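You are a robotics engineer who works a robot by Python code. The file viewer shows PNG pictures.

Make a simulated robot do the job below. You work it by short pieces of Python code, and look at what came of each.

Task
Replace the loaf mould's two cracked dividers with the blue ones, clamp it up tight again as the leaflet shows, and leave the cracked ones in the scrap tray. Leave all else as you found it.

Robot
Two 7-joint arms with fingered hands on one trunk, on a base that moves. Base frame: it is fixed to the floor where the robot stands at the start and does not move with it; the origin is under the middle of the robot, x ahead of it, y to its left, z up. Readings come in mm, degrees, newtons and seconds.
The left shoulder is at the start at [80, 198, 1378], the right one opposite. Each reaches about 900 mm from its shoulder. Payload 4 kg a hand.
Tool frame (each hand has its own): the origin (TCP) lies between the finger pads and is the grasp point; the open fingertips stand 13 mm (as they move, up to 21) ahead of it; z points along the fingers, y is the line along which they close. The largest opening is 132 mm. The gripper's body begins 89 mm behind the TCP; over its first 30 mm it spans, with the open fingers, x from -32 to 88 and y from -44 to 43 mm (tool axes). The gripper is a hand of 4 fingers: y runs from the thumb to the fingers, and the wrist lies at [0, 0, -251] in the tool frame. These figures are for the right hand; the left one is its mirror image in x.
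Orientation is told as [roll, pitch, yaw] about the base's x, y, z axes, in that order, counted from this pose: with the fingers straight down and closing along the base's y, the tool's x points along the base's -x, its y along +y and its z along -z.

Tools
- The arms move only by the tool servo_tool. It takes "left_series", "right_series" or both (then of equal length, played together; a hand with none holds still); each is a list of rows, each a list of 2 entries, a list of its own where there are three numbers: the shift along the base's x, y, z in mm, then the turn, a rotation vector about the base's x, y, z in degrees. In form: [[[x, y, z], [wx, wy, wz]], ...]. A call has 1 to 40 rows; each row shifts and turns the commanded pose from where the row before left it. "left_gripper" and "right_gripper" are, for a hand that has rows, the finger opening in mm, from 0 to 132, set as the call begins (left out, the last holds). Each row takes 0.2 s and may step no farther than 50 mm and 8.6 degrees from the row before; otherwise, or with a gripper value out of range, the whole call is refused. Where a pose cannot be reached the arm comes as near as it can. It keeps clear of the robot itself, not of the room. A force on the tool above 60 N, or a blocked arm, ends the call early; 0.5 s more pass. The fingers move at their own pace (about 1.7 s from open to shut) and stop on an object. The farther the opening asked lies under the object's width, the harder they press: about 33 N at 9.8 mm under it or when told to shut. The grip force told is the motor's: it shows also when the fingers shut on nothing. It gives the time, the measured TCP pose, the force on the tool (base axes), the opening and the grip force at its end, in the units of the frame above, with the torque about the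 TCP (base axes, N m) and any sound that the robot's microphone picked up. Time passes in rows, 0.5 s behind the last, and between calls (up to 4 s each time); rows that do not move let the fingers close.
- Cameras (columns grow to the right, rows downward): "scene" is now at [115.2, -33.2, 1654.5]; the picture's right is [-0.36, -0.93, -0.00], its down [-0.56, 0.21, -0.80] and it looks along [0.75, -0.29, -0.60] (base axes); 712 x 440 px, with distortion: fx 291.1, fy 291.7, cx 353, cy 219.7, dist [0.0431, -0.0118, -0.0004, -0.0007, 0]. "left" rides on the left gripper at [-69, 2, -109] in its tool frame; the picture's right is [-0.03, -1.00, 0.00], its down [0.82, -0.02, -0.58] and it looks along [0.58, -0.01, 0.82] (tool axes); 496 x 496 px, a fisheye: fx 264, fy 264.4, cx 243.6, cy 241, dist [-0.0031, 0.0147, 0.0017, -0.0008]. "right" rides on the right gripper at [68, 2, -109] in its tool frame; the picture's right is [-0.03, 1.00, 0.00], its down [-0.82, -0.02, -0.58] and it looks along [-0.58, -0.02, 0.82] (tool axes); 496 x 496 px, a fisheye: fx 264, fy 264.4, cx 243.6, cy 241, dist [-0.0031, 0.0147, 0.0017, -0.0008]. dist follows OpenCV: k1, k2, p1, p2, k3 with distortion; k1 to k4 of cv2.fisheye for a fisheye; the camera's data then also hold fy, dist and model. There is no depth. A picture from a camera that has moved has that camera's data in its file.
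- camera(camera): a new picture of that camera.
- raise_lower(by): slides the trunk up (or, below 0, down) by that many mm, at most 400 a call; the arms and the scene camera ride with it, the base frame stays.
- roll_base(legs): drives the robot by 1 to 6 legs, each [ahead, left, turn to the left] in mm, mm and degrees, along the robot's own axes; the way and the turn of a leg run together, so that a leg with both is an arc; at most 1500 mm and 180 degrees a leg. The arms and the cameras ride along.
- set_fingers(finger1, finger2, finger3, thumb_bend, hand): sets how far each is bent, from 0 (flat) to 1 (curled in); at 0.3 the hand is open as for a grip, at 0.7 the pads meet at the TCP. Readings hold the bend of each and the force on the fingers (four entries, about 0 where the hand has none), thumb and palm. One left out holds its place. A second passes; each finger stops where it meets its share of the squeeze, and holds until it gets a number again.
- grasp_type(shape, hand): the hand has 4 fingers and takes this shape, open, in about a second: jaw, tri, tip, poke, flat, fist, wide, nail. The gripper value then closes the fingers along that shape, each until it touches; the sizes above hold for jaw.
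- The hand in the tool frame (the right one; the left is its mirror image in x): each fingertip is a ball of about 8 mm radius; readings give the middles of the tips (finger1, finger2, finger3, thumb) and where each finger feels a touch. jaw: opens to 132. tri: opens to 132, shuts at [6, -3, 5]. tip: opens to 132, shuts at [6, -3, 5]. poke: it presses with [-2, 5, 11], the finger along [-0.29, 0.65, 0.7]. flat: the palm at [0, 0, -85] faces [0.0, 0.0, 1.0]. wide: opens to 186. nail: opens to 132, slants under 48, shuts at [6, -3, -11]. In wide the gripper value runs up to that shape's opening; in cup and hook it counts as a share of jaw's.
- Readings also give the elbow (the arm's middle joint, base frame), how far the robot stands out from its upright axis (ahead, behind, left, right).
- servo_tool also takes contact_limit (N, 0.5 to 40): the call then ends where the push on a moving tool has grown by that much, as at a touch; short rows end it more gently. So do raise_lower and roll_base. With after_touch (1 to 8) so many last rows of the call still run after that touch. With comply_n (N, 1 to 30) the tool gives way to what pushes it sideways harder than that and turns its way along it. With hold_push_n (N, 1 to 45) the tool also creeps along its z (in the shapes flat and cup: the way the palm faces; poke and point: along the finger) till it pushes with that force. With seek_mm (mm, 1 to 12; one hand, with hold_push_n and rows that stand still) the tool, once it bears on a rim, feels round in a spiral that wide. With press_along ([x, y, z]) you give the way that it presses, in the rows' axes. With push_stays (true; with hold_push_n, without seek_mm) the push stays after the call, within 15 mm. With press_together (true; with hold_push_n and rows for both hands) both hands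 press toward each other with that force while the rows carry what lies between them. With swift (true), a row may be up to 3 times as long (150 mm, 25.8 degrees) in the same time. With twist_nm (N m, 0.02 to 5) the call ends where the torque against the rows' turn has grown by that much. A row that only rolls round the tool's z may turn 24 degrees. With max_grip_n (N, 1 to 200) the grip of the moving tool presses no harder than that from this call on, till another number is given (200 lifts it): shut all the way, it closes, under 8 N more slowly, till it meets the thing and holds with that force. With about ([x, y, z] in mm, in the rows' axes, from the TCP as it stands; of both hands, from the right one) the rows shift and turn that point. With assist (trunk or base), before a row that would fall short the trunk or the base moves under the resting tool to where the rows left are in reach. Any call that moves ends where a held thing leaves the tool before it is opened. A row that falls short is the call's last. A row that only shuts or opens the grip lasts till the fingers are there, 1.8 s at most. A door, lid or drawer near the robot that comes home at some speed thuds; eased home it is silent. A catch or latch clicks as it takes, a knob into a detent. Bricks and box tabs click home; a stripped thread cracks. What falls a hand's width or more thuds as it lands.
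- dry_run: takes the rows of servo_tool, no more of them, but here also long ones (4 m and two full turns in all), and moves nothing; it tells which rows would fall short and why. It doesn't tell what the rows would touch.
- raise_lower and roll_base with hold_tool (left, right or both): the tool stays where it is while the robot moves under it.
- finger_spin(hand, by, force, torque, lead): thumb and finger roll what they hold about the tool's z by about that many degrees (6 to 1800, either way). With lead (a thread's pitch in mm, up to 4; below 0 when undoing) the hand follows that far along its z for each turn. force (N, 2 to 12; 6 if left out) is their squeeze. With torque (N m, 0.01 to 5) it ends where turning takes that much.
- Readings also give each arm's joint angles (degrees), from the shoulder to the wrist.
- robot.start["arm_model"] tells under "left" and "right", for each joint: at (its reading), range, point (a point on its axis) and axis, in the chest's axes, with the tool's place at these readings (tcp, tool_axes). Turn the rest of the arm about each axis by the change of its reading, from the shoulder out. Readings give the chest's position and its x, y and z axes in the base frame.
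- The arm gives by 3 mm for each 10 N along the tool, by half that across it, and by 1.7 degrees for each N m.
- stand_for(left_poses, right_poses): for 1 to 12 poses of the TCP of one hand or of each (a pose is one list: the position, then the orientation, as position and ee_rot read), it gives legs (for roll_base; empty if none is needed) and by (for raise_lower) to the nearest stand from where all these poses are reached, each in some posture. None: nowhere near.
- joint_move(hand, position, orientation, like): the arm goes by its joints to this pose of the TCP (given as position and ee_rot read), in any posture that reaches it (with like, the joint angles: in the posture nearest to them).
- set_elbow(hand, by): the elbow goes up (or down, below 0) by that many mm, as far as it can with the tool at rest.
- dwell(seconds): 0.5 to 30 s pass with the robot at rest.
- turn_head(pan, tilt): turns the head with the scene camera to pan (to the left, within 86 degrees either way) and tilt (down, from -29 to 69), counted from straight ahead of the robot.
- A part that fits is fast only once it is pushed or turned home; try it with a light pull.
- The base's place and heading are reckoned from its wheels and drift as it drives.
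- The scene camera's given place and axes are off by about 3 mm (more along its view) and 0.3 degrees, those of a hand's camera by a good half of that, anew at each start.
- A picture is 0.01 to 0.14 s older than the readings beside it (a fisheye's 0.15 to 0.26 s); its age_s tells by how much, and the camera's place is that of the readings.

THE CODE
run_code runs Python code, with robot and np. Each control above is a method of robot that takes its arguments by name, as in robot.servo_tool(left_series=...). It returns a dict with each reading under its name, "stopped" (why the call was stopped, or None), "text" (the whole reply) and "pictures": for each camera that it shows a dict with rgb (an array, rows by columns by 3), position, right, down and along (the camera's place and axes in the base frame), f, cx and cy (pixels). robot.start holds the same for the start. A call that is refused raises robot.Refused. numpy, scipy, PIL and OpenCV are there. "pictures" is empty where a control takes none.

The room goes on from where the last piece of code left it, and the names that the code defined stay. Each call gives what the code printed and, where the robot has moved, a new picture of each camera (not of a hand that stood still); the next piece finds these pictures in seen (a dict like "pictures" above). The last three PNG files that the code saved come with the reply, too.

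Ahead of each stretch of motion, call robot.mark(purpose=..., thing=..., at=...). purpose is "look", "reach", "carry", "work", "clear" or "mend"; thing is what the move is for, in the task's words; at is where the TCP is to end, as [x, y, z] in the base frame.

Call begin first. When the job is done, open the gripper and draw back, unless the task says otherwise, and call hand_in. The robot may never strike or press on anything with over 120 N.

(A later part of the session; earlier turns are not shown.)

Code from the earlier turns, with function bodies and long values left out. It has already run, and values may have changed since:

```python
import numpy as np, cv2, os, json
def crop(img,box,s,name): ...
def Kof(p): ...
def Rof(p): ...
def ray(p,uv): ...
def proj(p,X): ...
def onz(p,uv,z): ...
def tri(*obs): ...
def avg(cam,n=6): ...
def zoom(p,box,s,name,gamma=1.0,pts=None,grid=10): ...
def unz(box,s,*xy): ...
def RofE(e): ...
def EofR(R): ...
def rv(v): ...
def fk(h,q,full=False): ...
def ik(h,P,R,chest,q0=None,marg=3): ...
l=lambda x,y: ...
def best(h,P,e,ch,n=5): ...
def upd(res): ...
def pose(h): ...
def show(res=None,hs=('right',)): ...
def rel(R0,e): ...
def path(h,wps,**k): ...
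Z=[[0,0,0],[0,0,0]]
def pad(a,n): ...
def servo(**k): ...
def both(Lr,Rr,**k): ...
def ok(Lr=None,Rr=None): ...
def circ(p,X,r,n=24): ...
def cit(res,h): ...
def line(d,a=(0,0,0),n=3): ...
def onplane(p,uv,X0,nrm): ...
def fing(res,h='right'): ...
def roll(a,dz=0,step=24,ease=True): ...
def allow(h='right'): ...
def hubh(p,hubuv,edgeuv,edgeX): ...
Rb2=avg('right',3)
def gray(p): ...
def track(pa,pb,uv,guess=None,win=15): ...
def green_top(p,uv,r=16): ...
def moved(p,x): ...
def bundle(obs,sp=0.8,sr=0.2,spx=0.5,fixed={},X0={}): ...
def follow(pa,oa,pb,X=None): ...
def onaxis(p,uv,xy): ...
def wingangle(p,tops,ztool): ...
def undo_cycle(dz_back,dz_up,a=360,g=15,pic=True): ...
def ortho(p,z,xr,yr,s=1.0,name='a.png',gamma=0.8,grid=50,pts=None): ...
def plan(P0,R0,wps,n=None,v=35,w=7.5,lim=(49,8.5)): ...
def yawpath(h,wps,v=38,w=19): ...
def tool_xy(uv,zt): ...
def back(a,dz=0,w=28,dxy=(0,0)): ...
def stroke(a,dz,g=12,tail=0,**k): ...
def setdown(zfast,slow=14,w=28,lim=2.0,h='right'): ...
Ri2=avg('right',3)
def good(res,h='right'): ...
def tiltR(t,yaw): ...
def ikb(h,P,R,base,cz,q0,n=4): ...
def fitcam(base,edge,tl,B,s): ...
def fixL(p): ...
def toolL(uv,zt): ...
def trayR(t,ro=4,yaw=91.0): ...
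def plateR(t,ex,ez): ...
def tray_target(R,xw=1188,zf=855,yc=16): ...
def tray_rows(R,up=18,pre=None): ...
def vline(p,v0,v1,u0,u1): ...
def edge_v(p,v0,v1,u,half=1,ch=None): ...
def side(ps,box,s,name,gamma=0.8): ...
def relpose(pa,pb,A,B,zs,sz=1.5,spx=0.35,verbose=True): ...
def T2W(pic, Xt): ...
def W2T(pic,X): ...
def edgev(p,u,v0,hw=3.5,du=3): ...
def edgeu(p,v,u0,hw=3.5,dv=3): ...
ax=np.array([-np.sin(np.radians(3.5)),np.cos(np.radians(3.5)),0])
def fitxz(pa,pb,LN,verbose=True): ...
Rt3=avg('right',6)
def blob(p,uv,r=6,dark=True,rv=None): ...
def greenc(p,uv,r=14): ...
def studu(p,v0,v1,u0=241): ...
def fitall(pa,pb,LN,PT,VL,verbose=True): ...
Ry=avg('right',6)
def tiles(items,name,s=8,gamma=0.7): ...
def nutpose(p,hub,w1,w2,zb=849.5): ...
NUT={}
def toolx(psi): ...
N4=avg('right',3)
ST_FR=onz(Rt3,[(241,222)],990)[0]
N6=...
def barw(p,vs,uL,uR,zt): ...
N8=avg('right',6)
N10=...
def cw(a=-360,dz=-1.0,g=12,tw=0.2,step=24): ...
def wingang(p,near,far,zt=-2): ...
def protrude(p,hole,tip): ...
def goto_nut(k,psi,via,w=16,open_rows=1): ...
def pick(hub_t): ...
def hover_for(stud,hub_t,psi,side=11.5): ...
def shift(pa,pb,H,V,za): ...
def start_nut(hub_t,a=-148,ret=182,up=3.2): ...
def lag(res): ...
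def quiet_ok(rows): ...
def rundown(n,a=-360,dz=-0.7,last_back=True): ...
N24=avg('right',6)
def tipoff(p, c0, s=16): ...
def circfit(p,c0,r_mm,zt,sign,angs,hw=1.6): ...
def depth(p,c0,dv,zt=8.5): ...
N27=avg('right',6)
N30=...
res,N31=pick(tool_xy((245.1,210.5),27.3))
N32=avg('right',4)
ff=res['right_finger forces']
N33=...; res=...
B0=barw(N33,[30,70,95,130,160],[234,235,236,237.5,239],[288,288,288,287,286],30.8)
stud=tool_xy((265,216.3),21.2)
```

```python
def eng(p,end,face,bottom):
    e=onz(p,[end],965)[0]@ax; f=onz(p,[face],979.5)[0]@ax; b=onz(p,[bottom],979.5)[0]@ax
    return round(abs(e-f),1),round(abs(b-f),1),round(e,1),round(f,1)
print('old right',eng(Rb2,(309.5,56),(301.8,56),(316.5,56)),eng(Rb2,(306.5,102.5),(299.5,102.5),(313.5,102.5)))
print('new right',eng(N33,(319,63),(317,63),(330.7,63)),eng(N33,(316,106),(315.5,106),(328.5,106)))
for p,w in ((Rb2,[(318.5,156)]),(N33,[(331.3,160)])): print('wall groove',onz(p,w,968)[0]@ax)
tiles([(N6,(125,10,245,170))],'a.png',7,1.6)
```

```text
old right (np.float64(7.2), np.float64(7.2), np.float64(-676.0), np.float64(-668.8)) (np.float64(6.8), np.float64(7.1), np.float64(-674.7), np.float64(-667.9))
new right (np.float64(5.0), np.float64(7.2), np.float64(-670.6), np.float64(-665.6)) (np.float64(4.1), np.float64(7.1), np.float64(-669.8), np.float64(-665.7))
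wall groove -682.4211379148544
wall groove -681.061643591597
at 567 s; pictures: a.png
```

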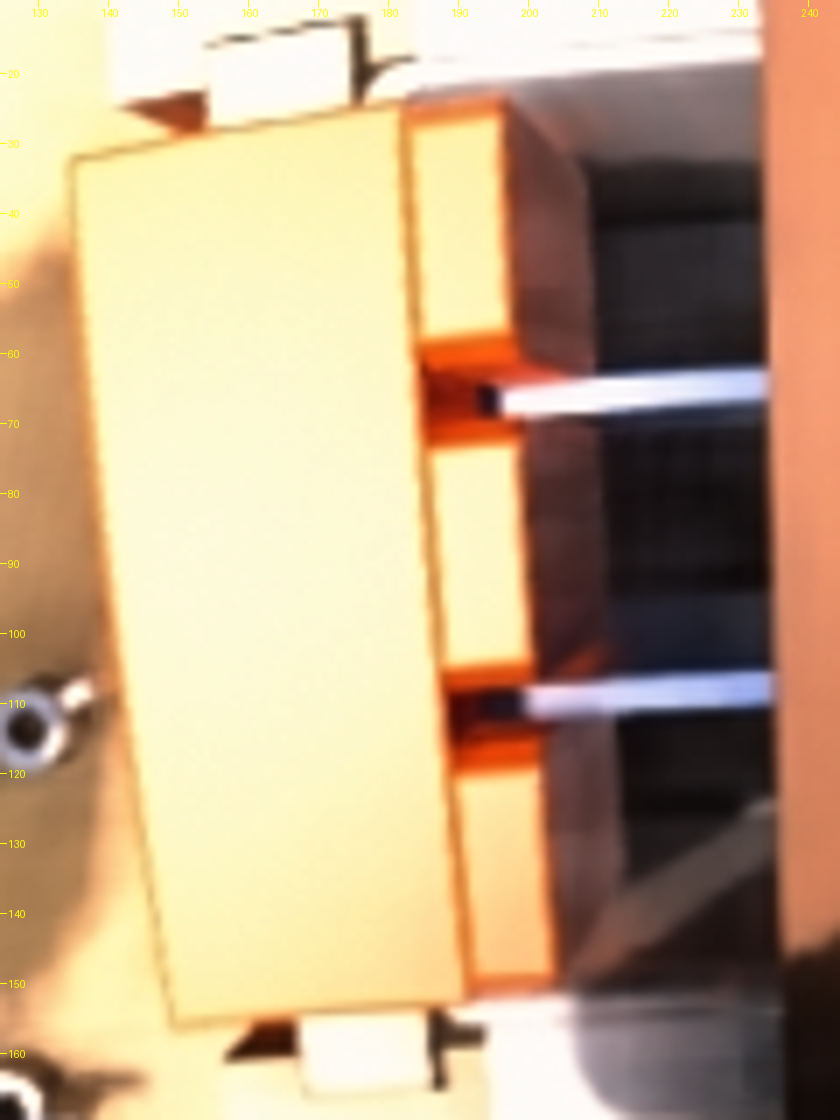

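```python
zoom(Rb2,(0,0,200,240),5,'a.png',gamma=0.9)
zoom(N33,(0,0,200,240),5,'b.png',gamma=0.9)
```

```text
at 567 s; pictures: a.png, b.png
```

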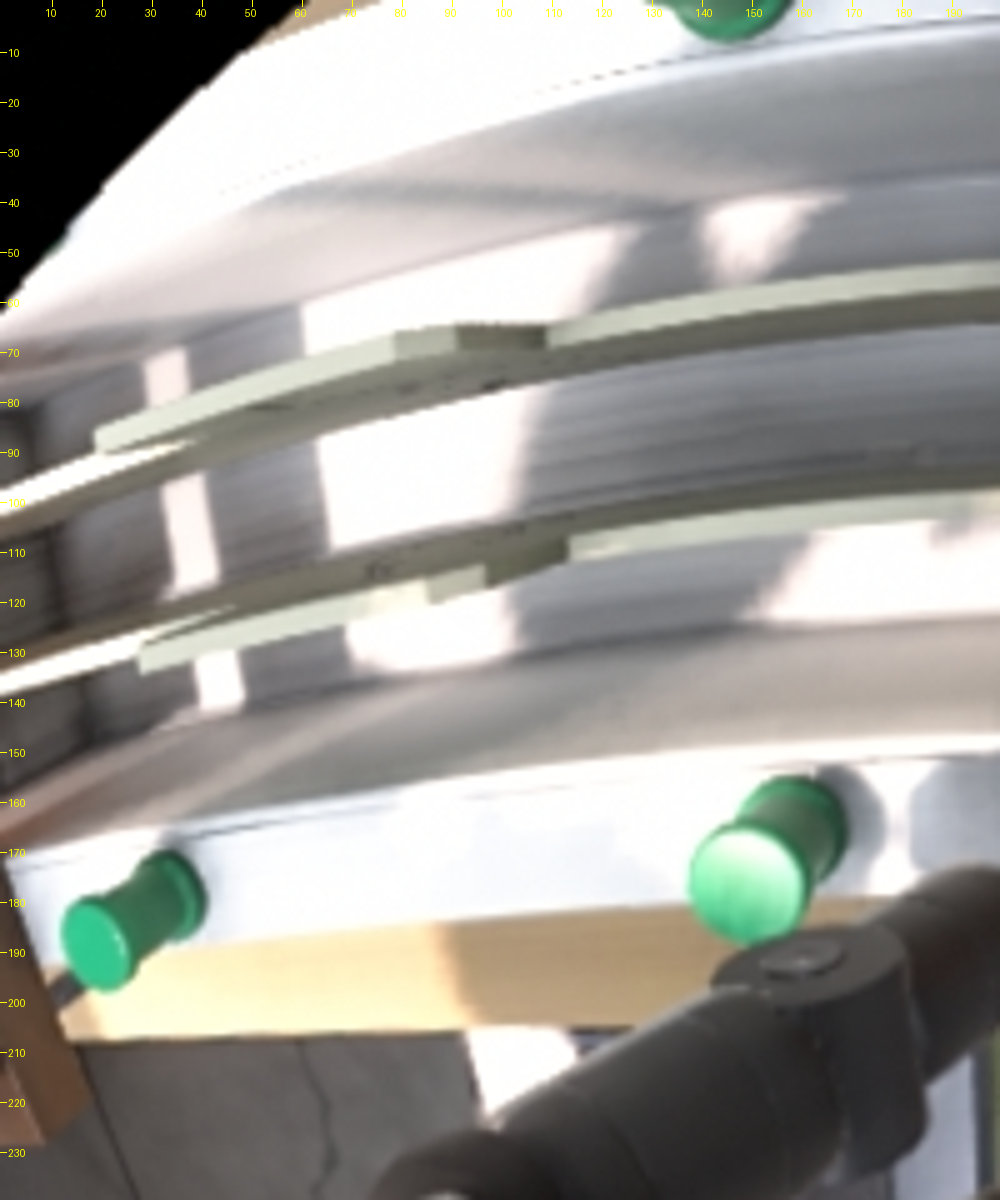

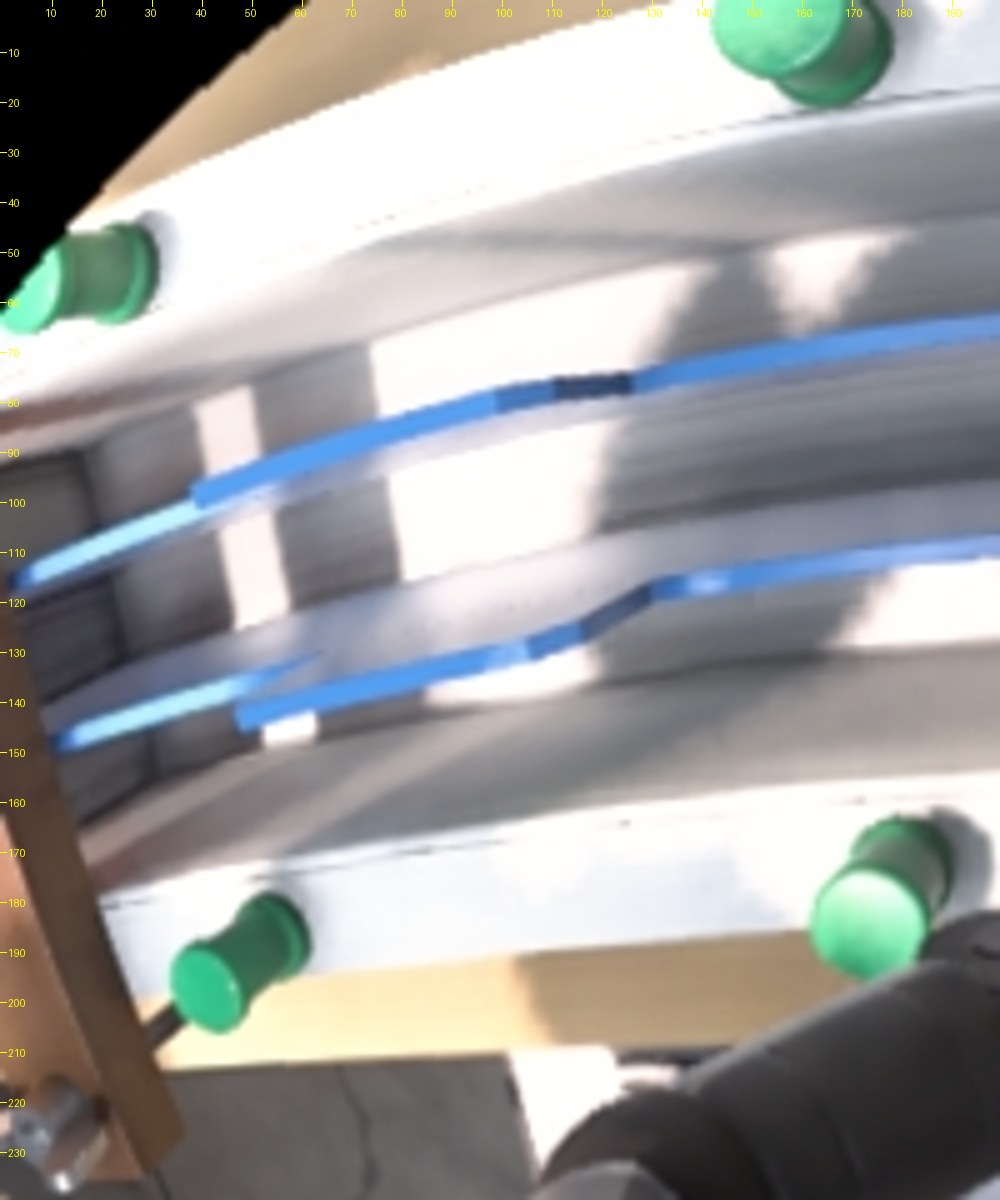

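```python
def along(p,uv,z): return float(onz(p,[uv],z)[0]@ax)
for nm,p,pins,rear,front in (('old',Rb2,[(149.3,176.5),(18.8,188)],[(109.3,66.5),(78.5,69),(18.7,88)],[(113.5,109.3),(85,117.5),(27.5,131.7)]),
                             ('new',N33,[(173,184.3),(41,196.5)],[(126.5,76.2),(98.8,80),(38,99)],[(129.8,117.6),(104.8,129.5),(47,143.5)])):
    pn=[along(p,q,985) for q in pins]; mid=np.mean(pn)
    print(nm,'pins',np.round(pn,1),'mid',round(mid,1))
    for k,q in (('rear',rear),('front',front)):
        a,b,c=along(p,q[0],965),along(p,q[1],990),along(p,q[2],990)
        print('  ',k,'foot',round(a-mid,1),'top ends',round(b-mid,1),round(c-mid,1),'centre',round((b+c)/2-mid,1))
    print('   right comb face',round(along(p,{'old':(300.5,80),'new':(316.3,85)}[nm],979.5)-mid,1))
```

```text
old pins [-588.6 -487.5] mid -538.0
   rear foot -28.4 top ends -23.7 19.2 centre -2.3
   front foot -27.1 top ends -22.6 20.2 centre -1.2
   right comb face -130.2
new pins [-587.6 -487.8] mid -537.7
   rear foot -23.6 top ends -18.8 23.8 centre 2.5
   front foot -22.1 top ends -17.6 24.8 centre 3.6
   right comb face -127.9
at 567 s; pictures: none, as the robot has not moved
```

```python
so=along(Rb2,(243.3,212.3),990); sn=along(N33,(265,216.3),990); print('FR stud',so,sn)
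print('pins mid - stud',-538.0-so,-537.7-sn)
print('groove - stud',along(Rb2,(318.5,156),968)-so,along(N33,(331.3,160),968)-sn)
print('end wall inner/outer',[round(along(Rb2,q,968)-so,1) for q in ((320,158),(338.7,158))],[round(along(N33,q,968)-sn,1) for q in ((333,161),(350.5,161))])
print('comb face/slot/outer',[round(along(Rb2,q,979.5)-so,1) for q in ((296,140),(310.5,140),(356.5,140))],[round(along(N33,q,979.5)-sn,1) for q in ((313,140),(326,140),(369,140))])
sl=along(N6,(259,212.5),990)
print('left comb face/slot/outer',[round(along(N6,q,979.5)-sl,1) for q in ((203.5,140),(190.5,140),(147.5,140))],'end wall',[round(along(N6,q,968)-sl,1) for q in ((185,160),(167.5,160))])
print('left ends',[round(along(N6,q,965)-sl,1) for q in ((192.7,66.5),(196,66.5),(193,110),(199,110))],'stud spacing',sl-sn)
tiles([(N27,(40,50,270,170))],'a.png',7,1.4)
tiles([(Ri2,(20,60,250,180))],'b.png',7,1.4)
```

```text
FR stud -638.1141998990307 -638.8712810609317
pins mid - stud 100.11419989903072 101.17128106093162
groove - stud -44.306938015823675 -42.19036253066531
end wall inner/outer [-45.3, -56.9] [-43.4, -55.1]
comb face/slot/outer [-28.4, -36.1, -61.9] [-26.5, -33.9, -60.1]
left comb face/slot/outer [29.9, 37.1, 62.1] end wall [44.2, 55.4]
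left ends [35.6, 33.7, 37.1, 33.6] stud spacing 200.5710402156314
at 567 s; pictures: a.png, b.png
```

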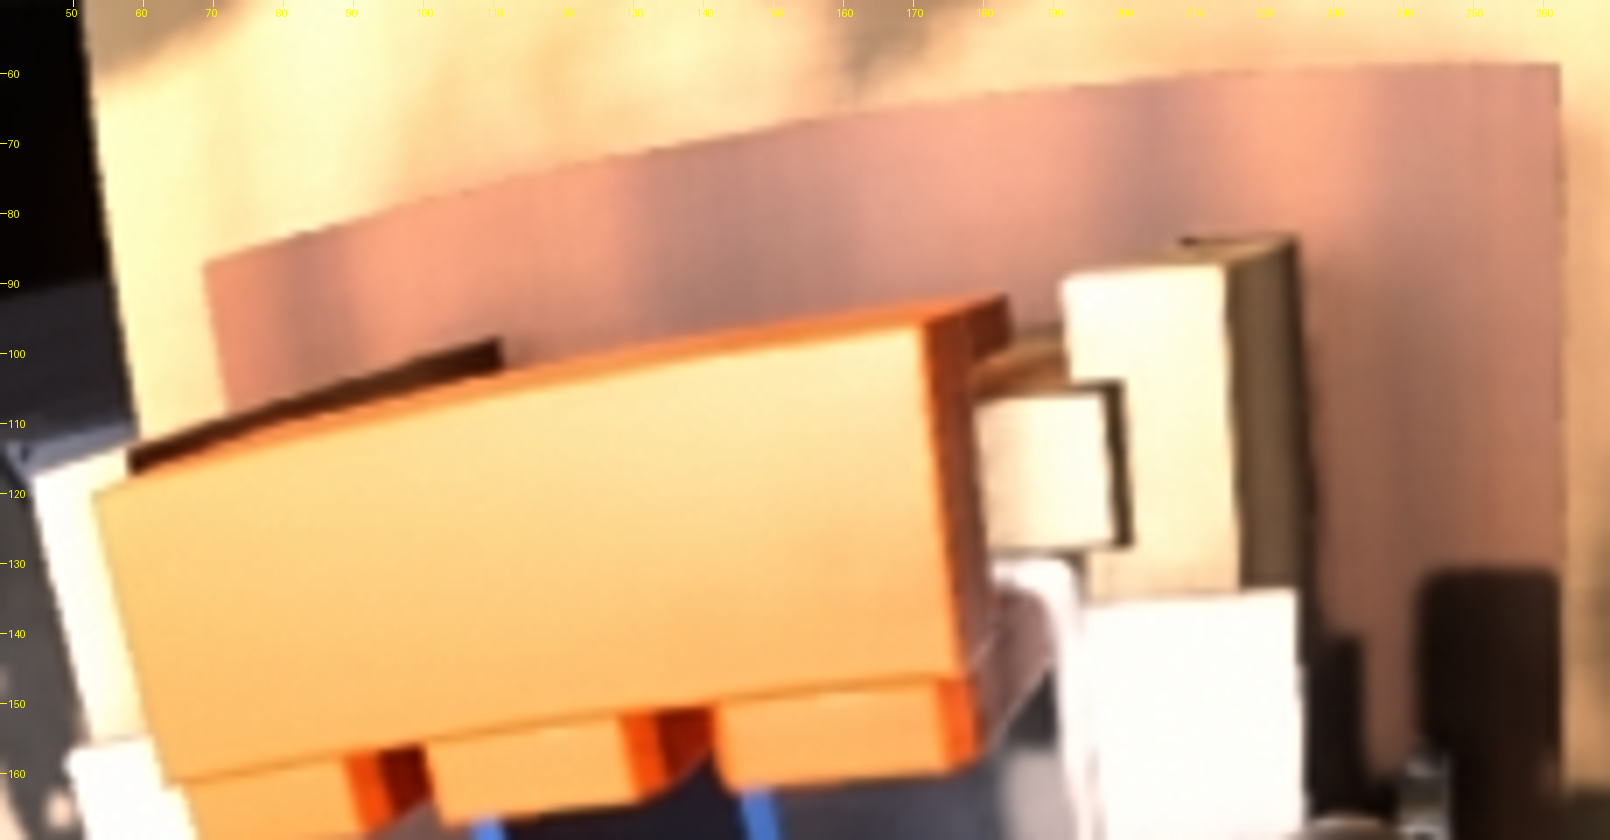

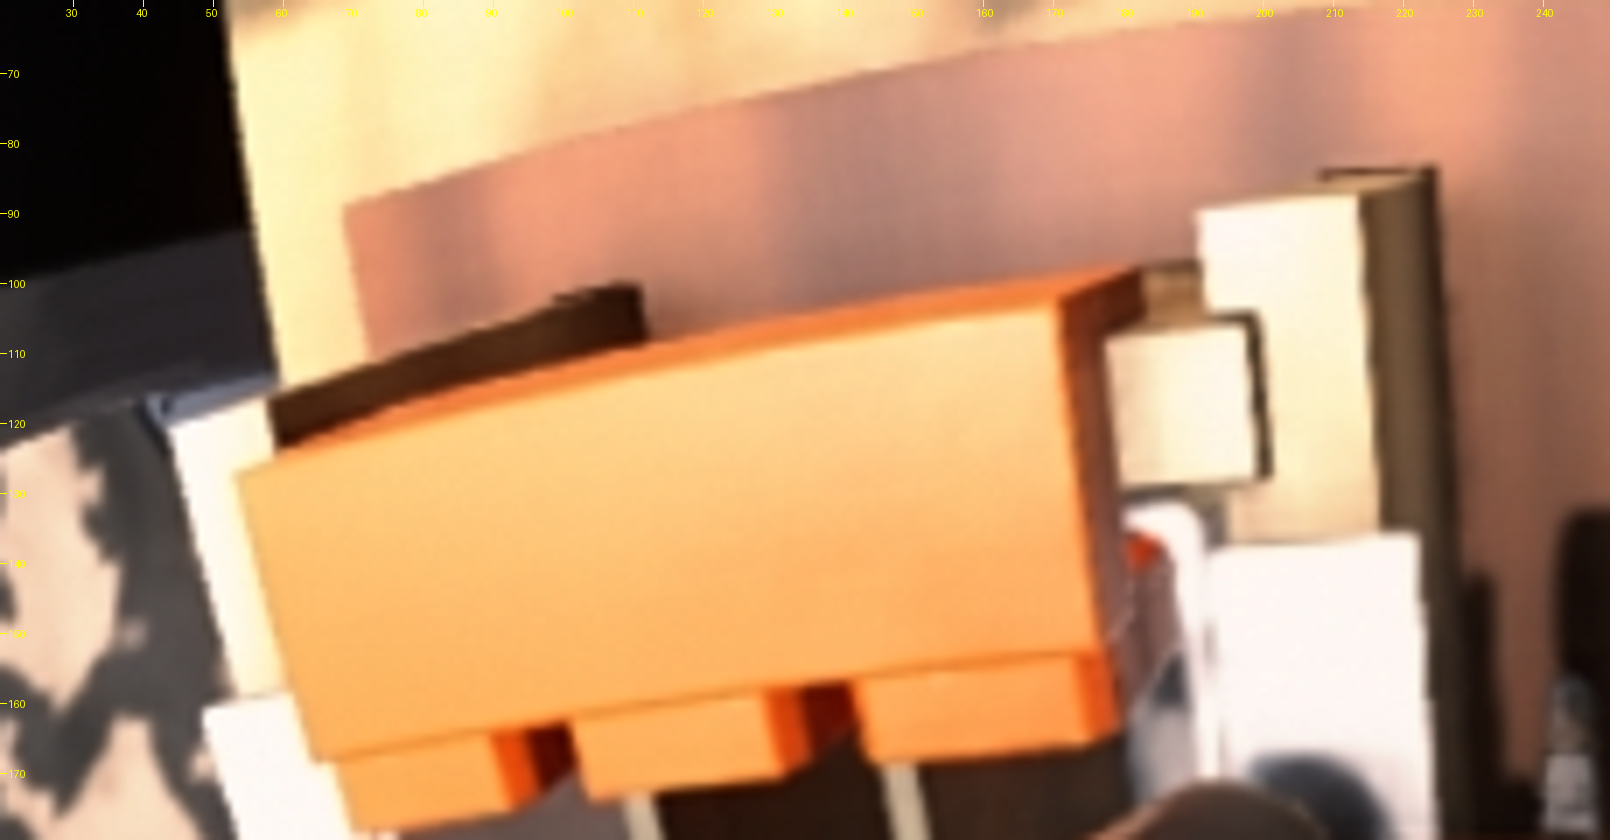

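```python
print([o[4] for o in barw(Rt3,[290,320,345],[222.5,226,229],[266.5,264.5,262.5],2.0)],[o[4] for o in barw(Ry,[290,320,345],[226,229,231.5],[268,266.5,265],2.0)])
# height from the pins' spacing and the walls' spacing, against the hover that worked at the other front stud
for p,za,pts in ((N6,1012.7,((300,16.5),(300,153))),(N33,1011,((300,15),(300,153))),(N33,1011,((220,16),(220,153))),(N6,1012.7,((220,18),(220,153)))):
    e=[(u,edgev(p,u,v,4,3)[0]) for u,v in pts]; X=[tool_xy(q,za-968) for q in e]; print(np.round(e,1).tolist(),round(X[0][0]-X[1][0],2))
print(np.linalg.norm(tool_xy((173,184.3),26)-tool_xy((41,196.5),26)), np.linalg.norm(tool_xy((344.5,179),27.7)-tool_xy((466.5,189.5),27.7)))
tiles([(N6,(200,0,310,170)),(N33,(200,0,310,170))],'a.png',7,2.0)
```

```text
[np.float64(26.74), np.float64(26.11), np.float64(27.94)] [np.float64(26.49), np.float64(26.3), np.float64(26.1)]
[[300.0, 20.2], [300.0, 150.4]] 77.49
[[300.0, 19.0], [300.0, 152.5]] 78.65
[[220.0, 18.7], [220.0, 157.7]] 81.27
[[220.0, 19.2], [220.0, 151.2]] 77.78
99.8564266764521 102.0169437136478
at 567 s; pictures: a.png
```

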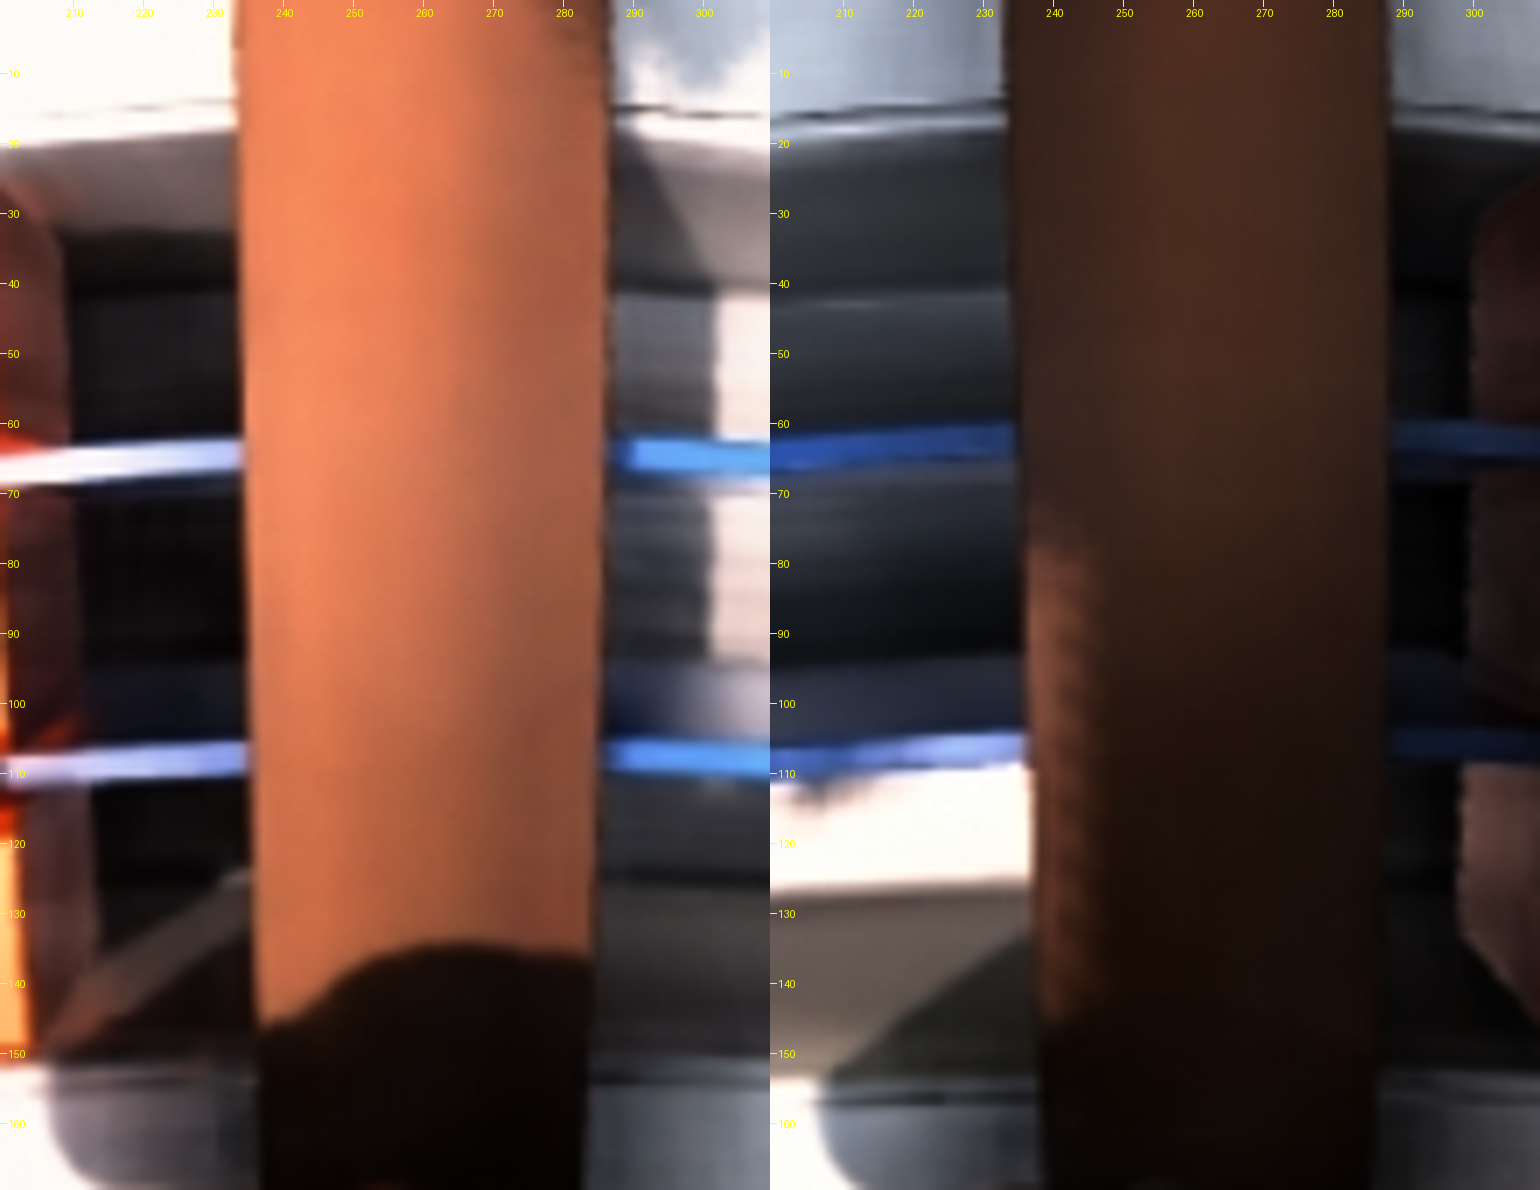

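```python
stud=tool_xy((265,216.3),19.9); print(stud)
P,R=pose('right')
d=R@np.array([stud[0]+6.6,stud[1]-0.15-0.2,0.8]); print(d)
res=servo(right_series=line(d,(0,0,0),3)+[Z,Z],contact_limit=1.5); show()
N34=avg('right',6)
tiles([(N33,(200,0,310,260)),(N34,(200,0,310,260))],'a.png',5,0.7)
```

```text
[-5.82 12.42 19.9 ]
[  1.51 -12.    -0.82]
t=567.9 right P [ 734.2 -594.2 1010.5] E [  -0.1   -0.2 -176.6] F [0.8, 0.1, -0.5] M [0.0, -0.02, 0.03] w 0.1 g 15.0 q [  25.  -23.   88.   40.  132.  132. -167.]
at 568 s; pictures: scene, right, a.png
```

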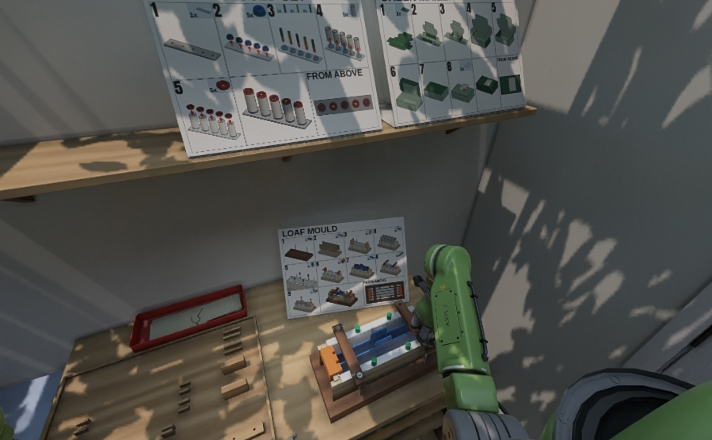

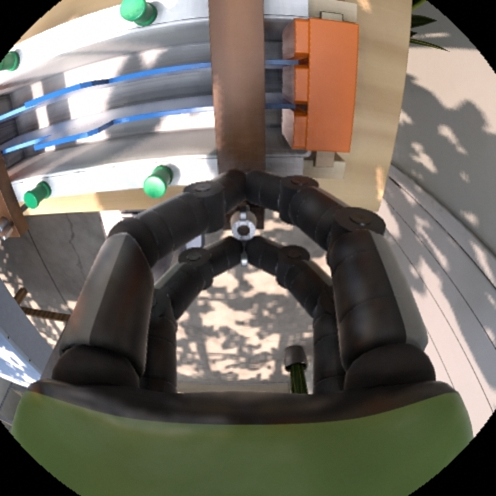

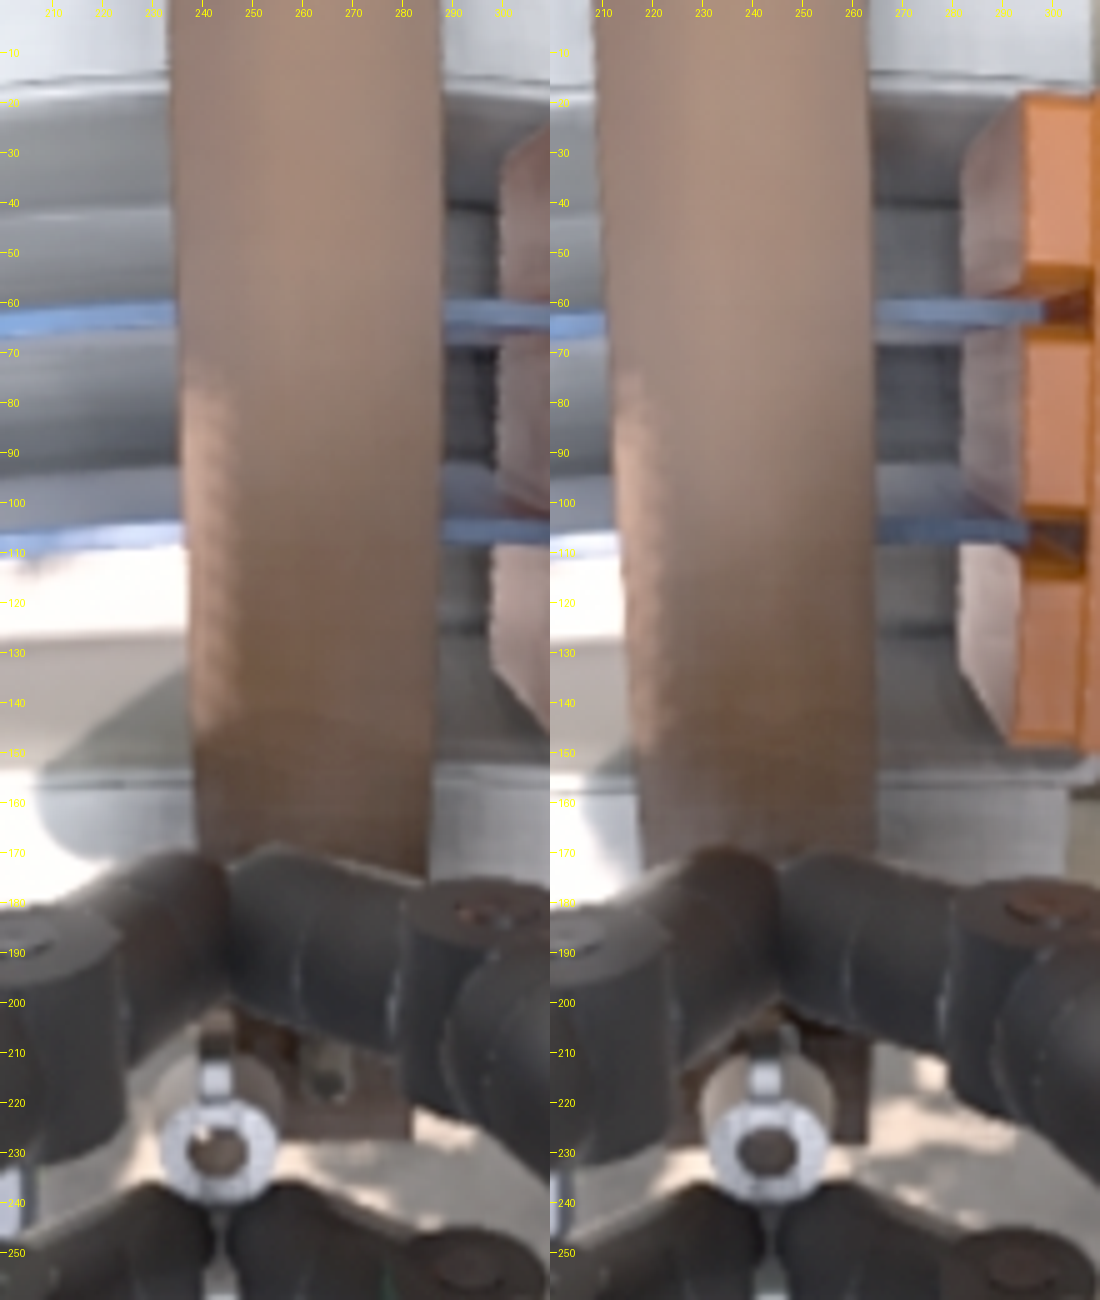

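```python
H=[(968,(225,18.5),(204,19.5)),(968,(294,18.5),(272,18)),(965,(225,60.5),(204,61.5)),(965,(225,104),(205,105.5)),(980.4,(272,227.5),(259.5,228.3)),(980.4,(260,227.5),(227,228.5))]
V=[(980.4,(238,160),(217.5,160)),(980.4,(286,160),(265,160)),(980.4,(236,95),(212.5,95)),(980.4,(288,85),(264.5,85)),(980.4,(282,224),(263,223))]
s=shift(N33,N34,H,V,1009.8)
e=stud-s-np.array([-6.6,0.15,0]); print('stud - bore',e)
if np.hypot(e[0],e[1])<1.2:
    P,R=pose('right'); c=R@np.array([e[0],e[1],0])*0.8
    rows=[[[c[0],c[1],-1.0],[0,0,0]]]+[[[0,0,-1.0],[0,0,0]]]*12
    res=servo(right_series=rows,contact_limit=1.5); show(); fing(res)
    N35=avg('right',6)
    tiles([(N8,(205,170,295,280)),(N35,(205,170,295,280))],'b.png',9,0.8)
```

```text
shift [ 0.33 11.7   0.33] res [ 2.2 -0.4 -0.1 -0.  -0.1  0.   0.4  0.1  0.1 -0.6 -0.1]
stud - bore [ 0.45  0.57 19.57]
t=570.8 right P [ 734.2 -596.1 1000.5] E [  -0.1   -0.2 -176.5] F [-0.8, 0.5, -0.3] M [-0.01, -0.02, 0.04] w 0.1 g 14.3 q [  26.  -22.   86.   40.  133.  130. -166.] STOP:stopped in row 12 (right hand): the force on the tool changed by as much as was asked; the commanded pose now lies on the row's line, as far along as the tool got
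 tips [[18.6, 7.1, 5.2], [-18.3, 6.8, 5.6], [-18.2, -7.5, 4.4], [19.2, -2.4, 4.4]] ff [0.0, 13.2, 12.8, 0.0, 0.1, 0.1] touch [None, [-18.2, 1.9, 4.8], [-18.2, -2.3, 5.4], None]
at 571 s; pictures: scene, right, b.png
```

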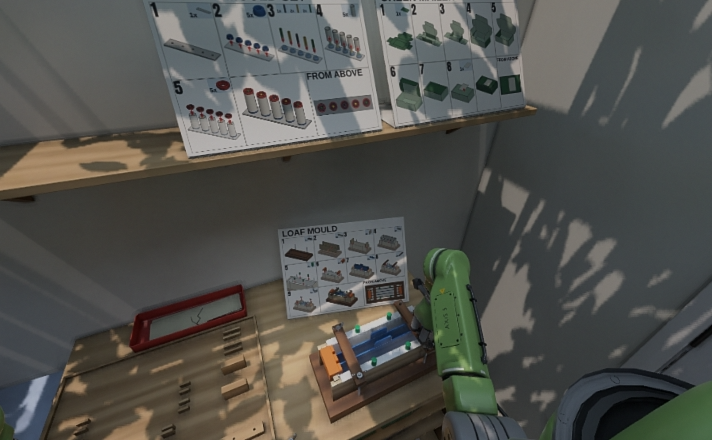

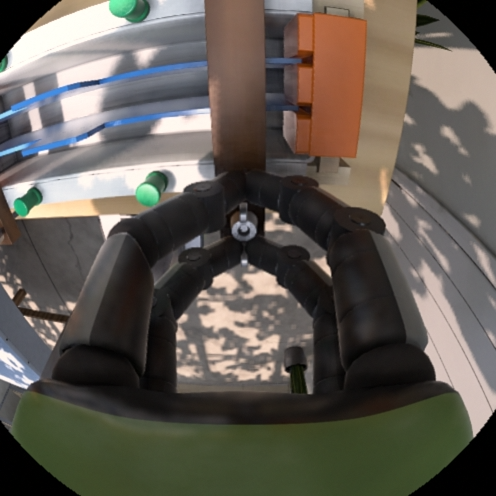

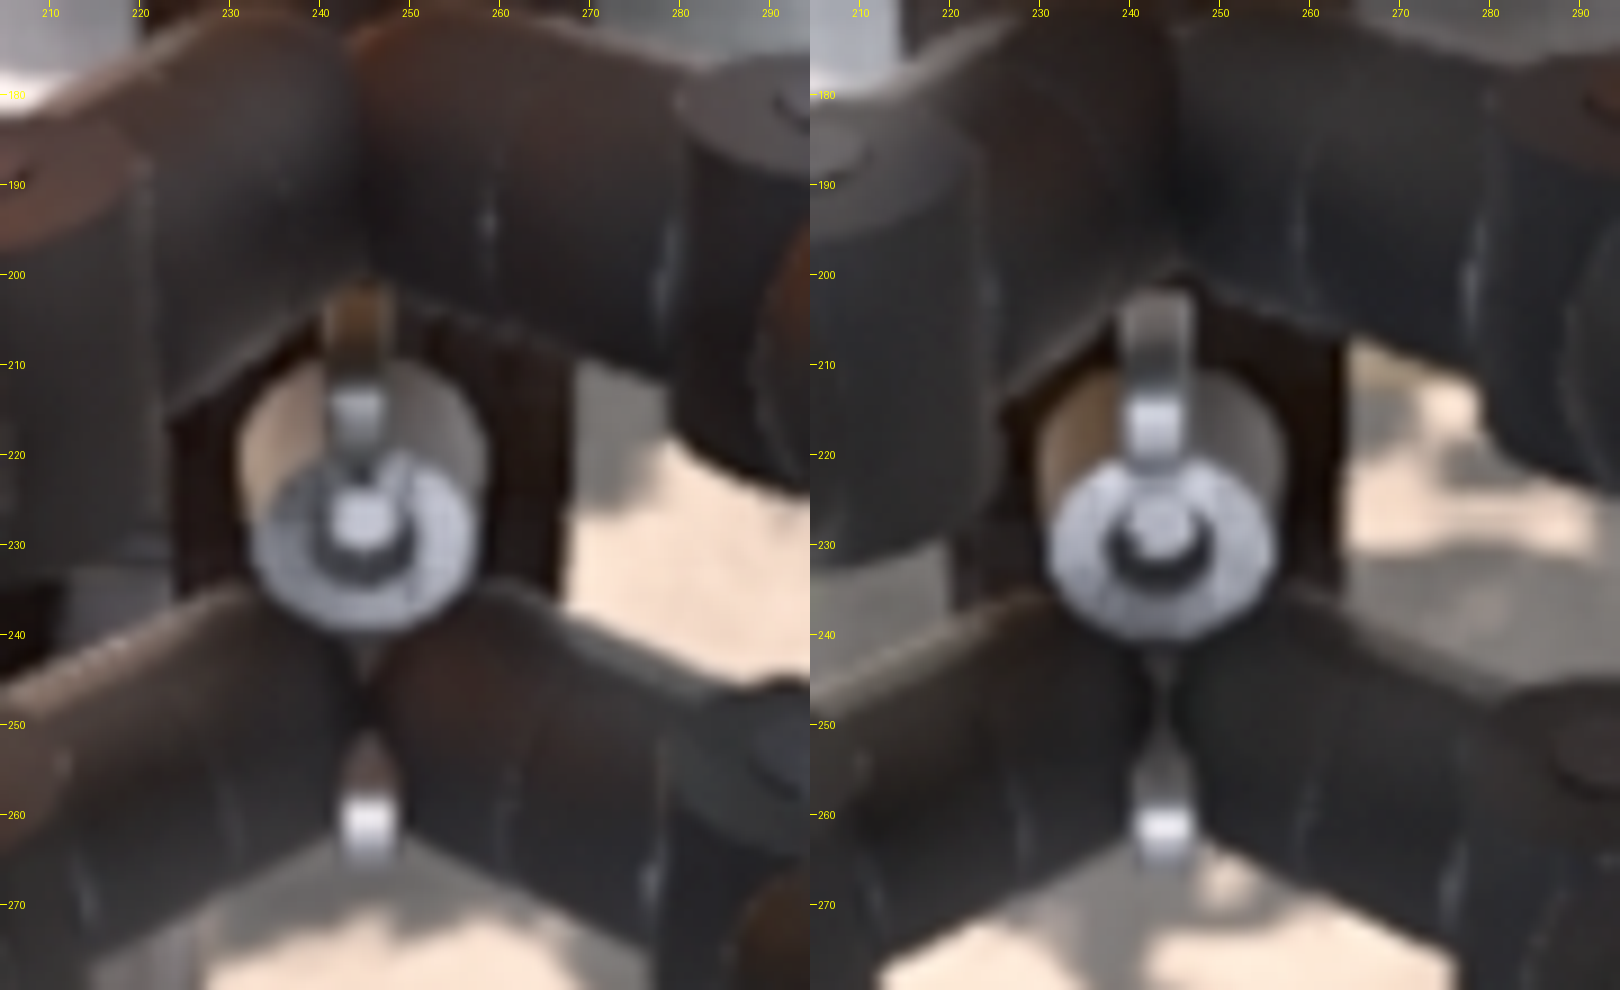

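```python
robot.mark(purpose='work',thing='third wing nut',at=[728,-596,1000])
res,N36=start_nut((-6.6,0.15),a=-184,ret=182,up=3.0)
if N36:
    tiles([(N10,(205,170,295,280)),(N36,(205,170,295,280))],'b.png',9,0.7)
```

```text
t=575.9 right P [ 722.  -595.3  999.3] E [-0.2 -0.2 -0.9] F [-4.5, 0.4, 1.5] M [0.03, -0.03, 0.05] w 0.1 g 15.0 q [ 26. -12.  55.  73. 114. 154.  -1.] 
 tips [[18.6, 7.1, 5.2], [-18.3, 6.8, 5.6], [-18.5, -5.7, 4.3], [19.2, -2.4, 4.4]] ff [0.0, 14.3, 13.7, 0.0, 0.1, 0.0] touch [None, [-19.3, 2.3, 5.1], [-18.7, -2.0, 3.8], None]
t=579.7 right P [ 726.4 -595.6 1001.2] E [  -0.2   -0.3 -178.5] F [-0.2, -0.2, 0.5] M [-0.01, 0.0, -0.01] w 26.5 g 0.1 q [  26.  -24.   86.   42.  133.  130. -165.] 
[360.0, -10.0]
at 580 s; pictures: scene, right, b.png
```

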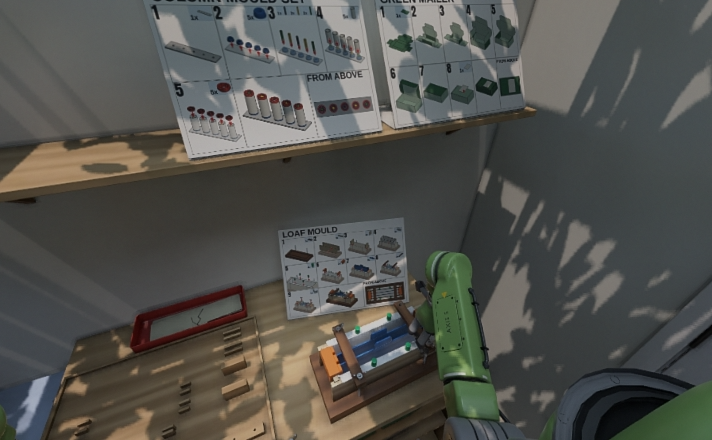

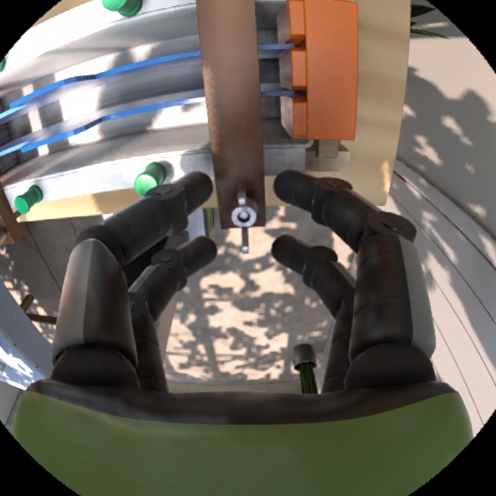

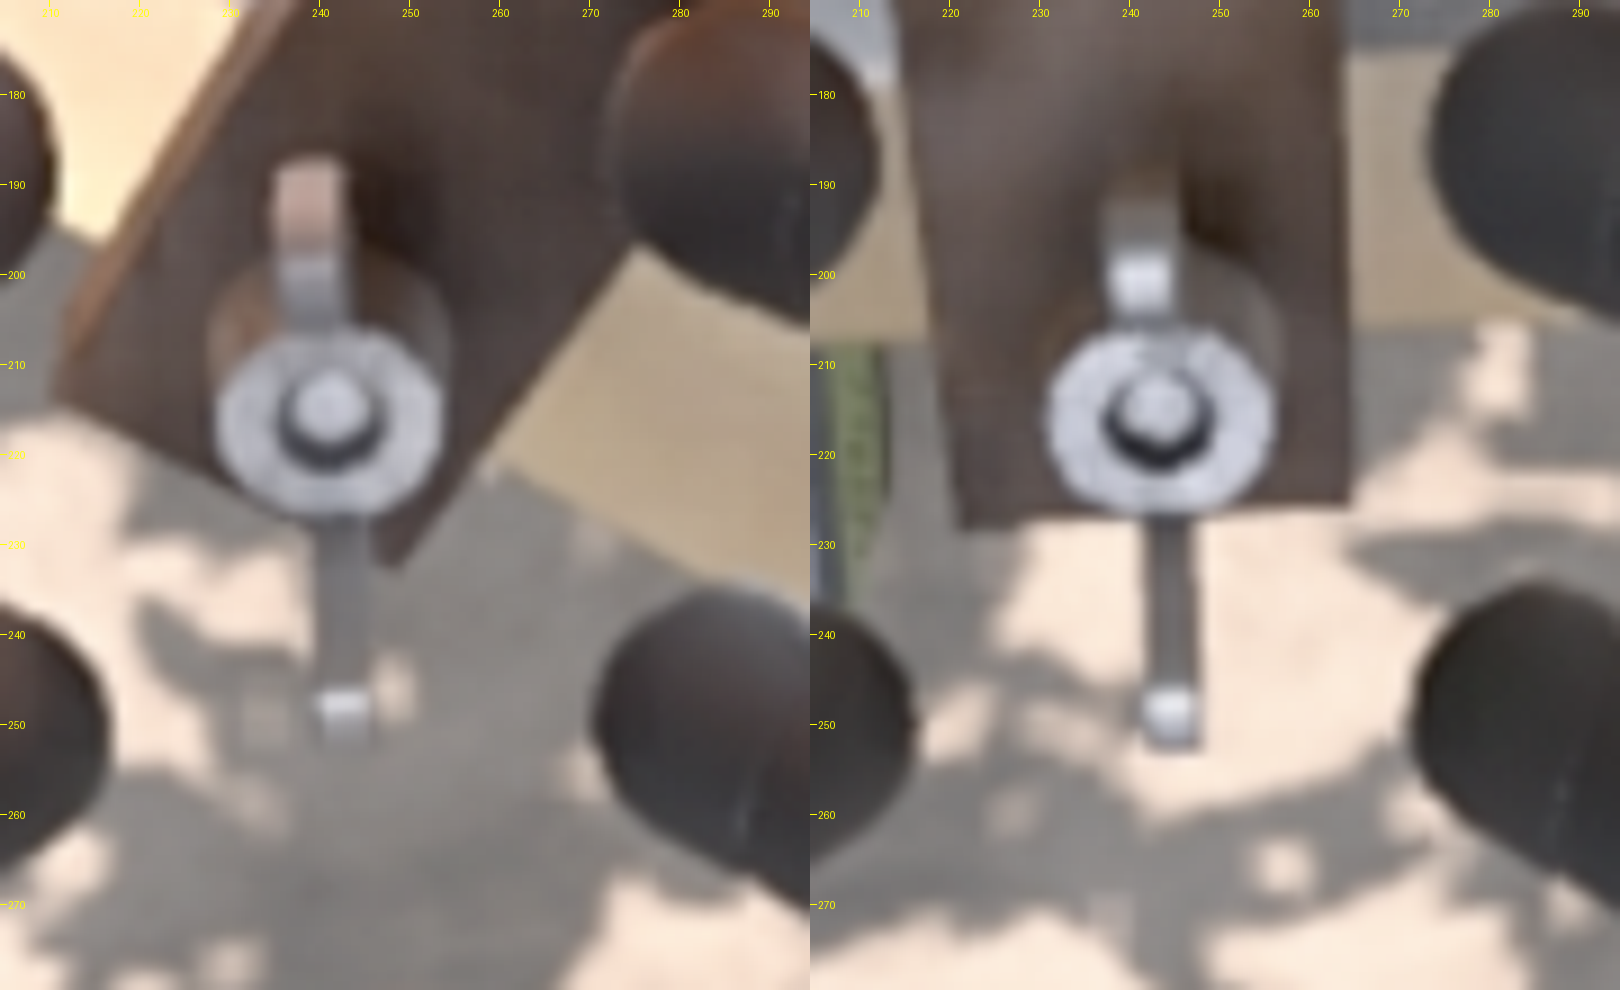

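```python
print(depth(N36,(243.4,216.4),-1.8))
res=rundown(3,dz=-0.8,last_back=False)
N37=avg('right',6)
tiles([(N24,(205,170,295,280)),(N37,(205,170,295,280))],'b.png',9,0.7)
```

```text
hub r 6.37 bore r 3.37 off 0.09 | tip r 1.95  proud by -1.48 mm (dy -0.00)
t=584.8 right P [ 727.8 -595.4  999.6] E [  -0.4   -0.3 -178.8] F [-0.6, 1.8, 0.6] M [0.01, 0.03, 0.05] w 0.0 g 8.4 q [ 26.  -2.  35.  85. 105. 165. 168.] 
 tips [[17.9, 7.2, 4.0], [-18.5, 8.3, 4.8], [-17.9, -5.0, 5.0], [19.4, -5.0, 5.4]] ff [8.8, 12.5, 11.7, 0.1, 13.6, 0.0] touch [[16.6, 2.1, 3.8], [-16.7, 3.2, 4.8], [-16.5, 0.5, 5.4], [14.9, -2.1, 4.0]]
  stroke -360 lag 0.9
t=589.9 right P [ 728.1 -594.8 1000.4] E [   0.    -0.3 -177.7] F [-0.6, -1.2, -0.4] M [-0.03, -0.01, 0.0] w 28.2 g 0.0 q [  26.  -25.   88.   38.  135.  126. -163.] 
  back 360.87528409107966
t=596.0 right P [ 728.2 -594.7  998. ] E [  -0.4   -0.3 -177.7] F [3.3, 0.4, 0.0] M [-0.03, 0.03, 0.01] w 0.0 g 11.8 q [ 26.  -2.  35.  85. 105. 165. 167.] 
 tips [[17.2, 7.4, 5.3], [-18.2, 6.6, 5.0], [-18.1, -6.9, 5.6], [18.3, -5.3, 5.1]] ff [7.1, 8.8, 8.4, 0.0, 9.4, 0.0] touch [[16.2, 2.8, 4.7], [-16.9, 2.9, 4.2], [-17.0, -1.8, 4.4], [15.8, -0.8, 3.7]]
  stroke -360 lag -1.9
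t=600.9 right P [ 727.8 -595.2  999.6] E [  -0.3    0.1 -177.6] F [0.0, 0.2, -0.5] M [0.04, -0.03, -0.01] w 27.5 g 0.1 q [  26.  -25.   87.   39.  135.  127. -163.] 
  back 360.0
t=606.0 right P [ 727.6 -595.6  997. ] E [  -0.2   -0.3 -178.2] F [-2.4, 0.8, 1.2] M [0.01, -0.03, 0.01] w 0.0 g 12.5 q [ 26.  -1.  33.  86. 105. 165. 167.] 
 tips [[18.1, 8.3, 3.8], [-17.7, 6.5, 4.9], [-17.9, -5.9, 5.1], [18.8, -5.9, 4.9]] ff [11.2, 12.3, 11.6, 0.0, 12.6, 0.1] touch [[17.3, 3.0, 3.6], [-15.8, 2.0, 3.9], [-16.1, -1.3, 5.6], [17.8, -1.0, 3.2]]
  stroke -360 lag -1.4
at 606 s; pictures: scene, right, b.png
```

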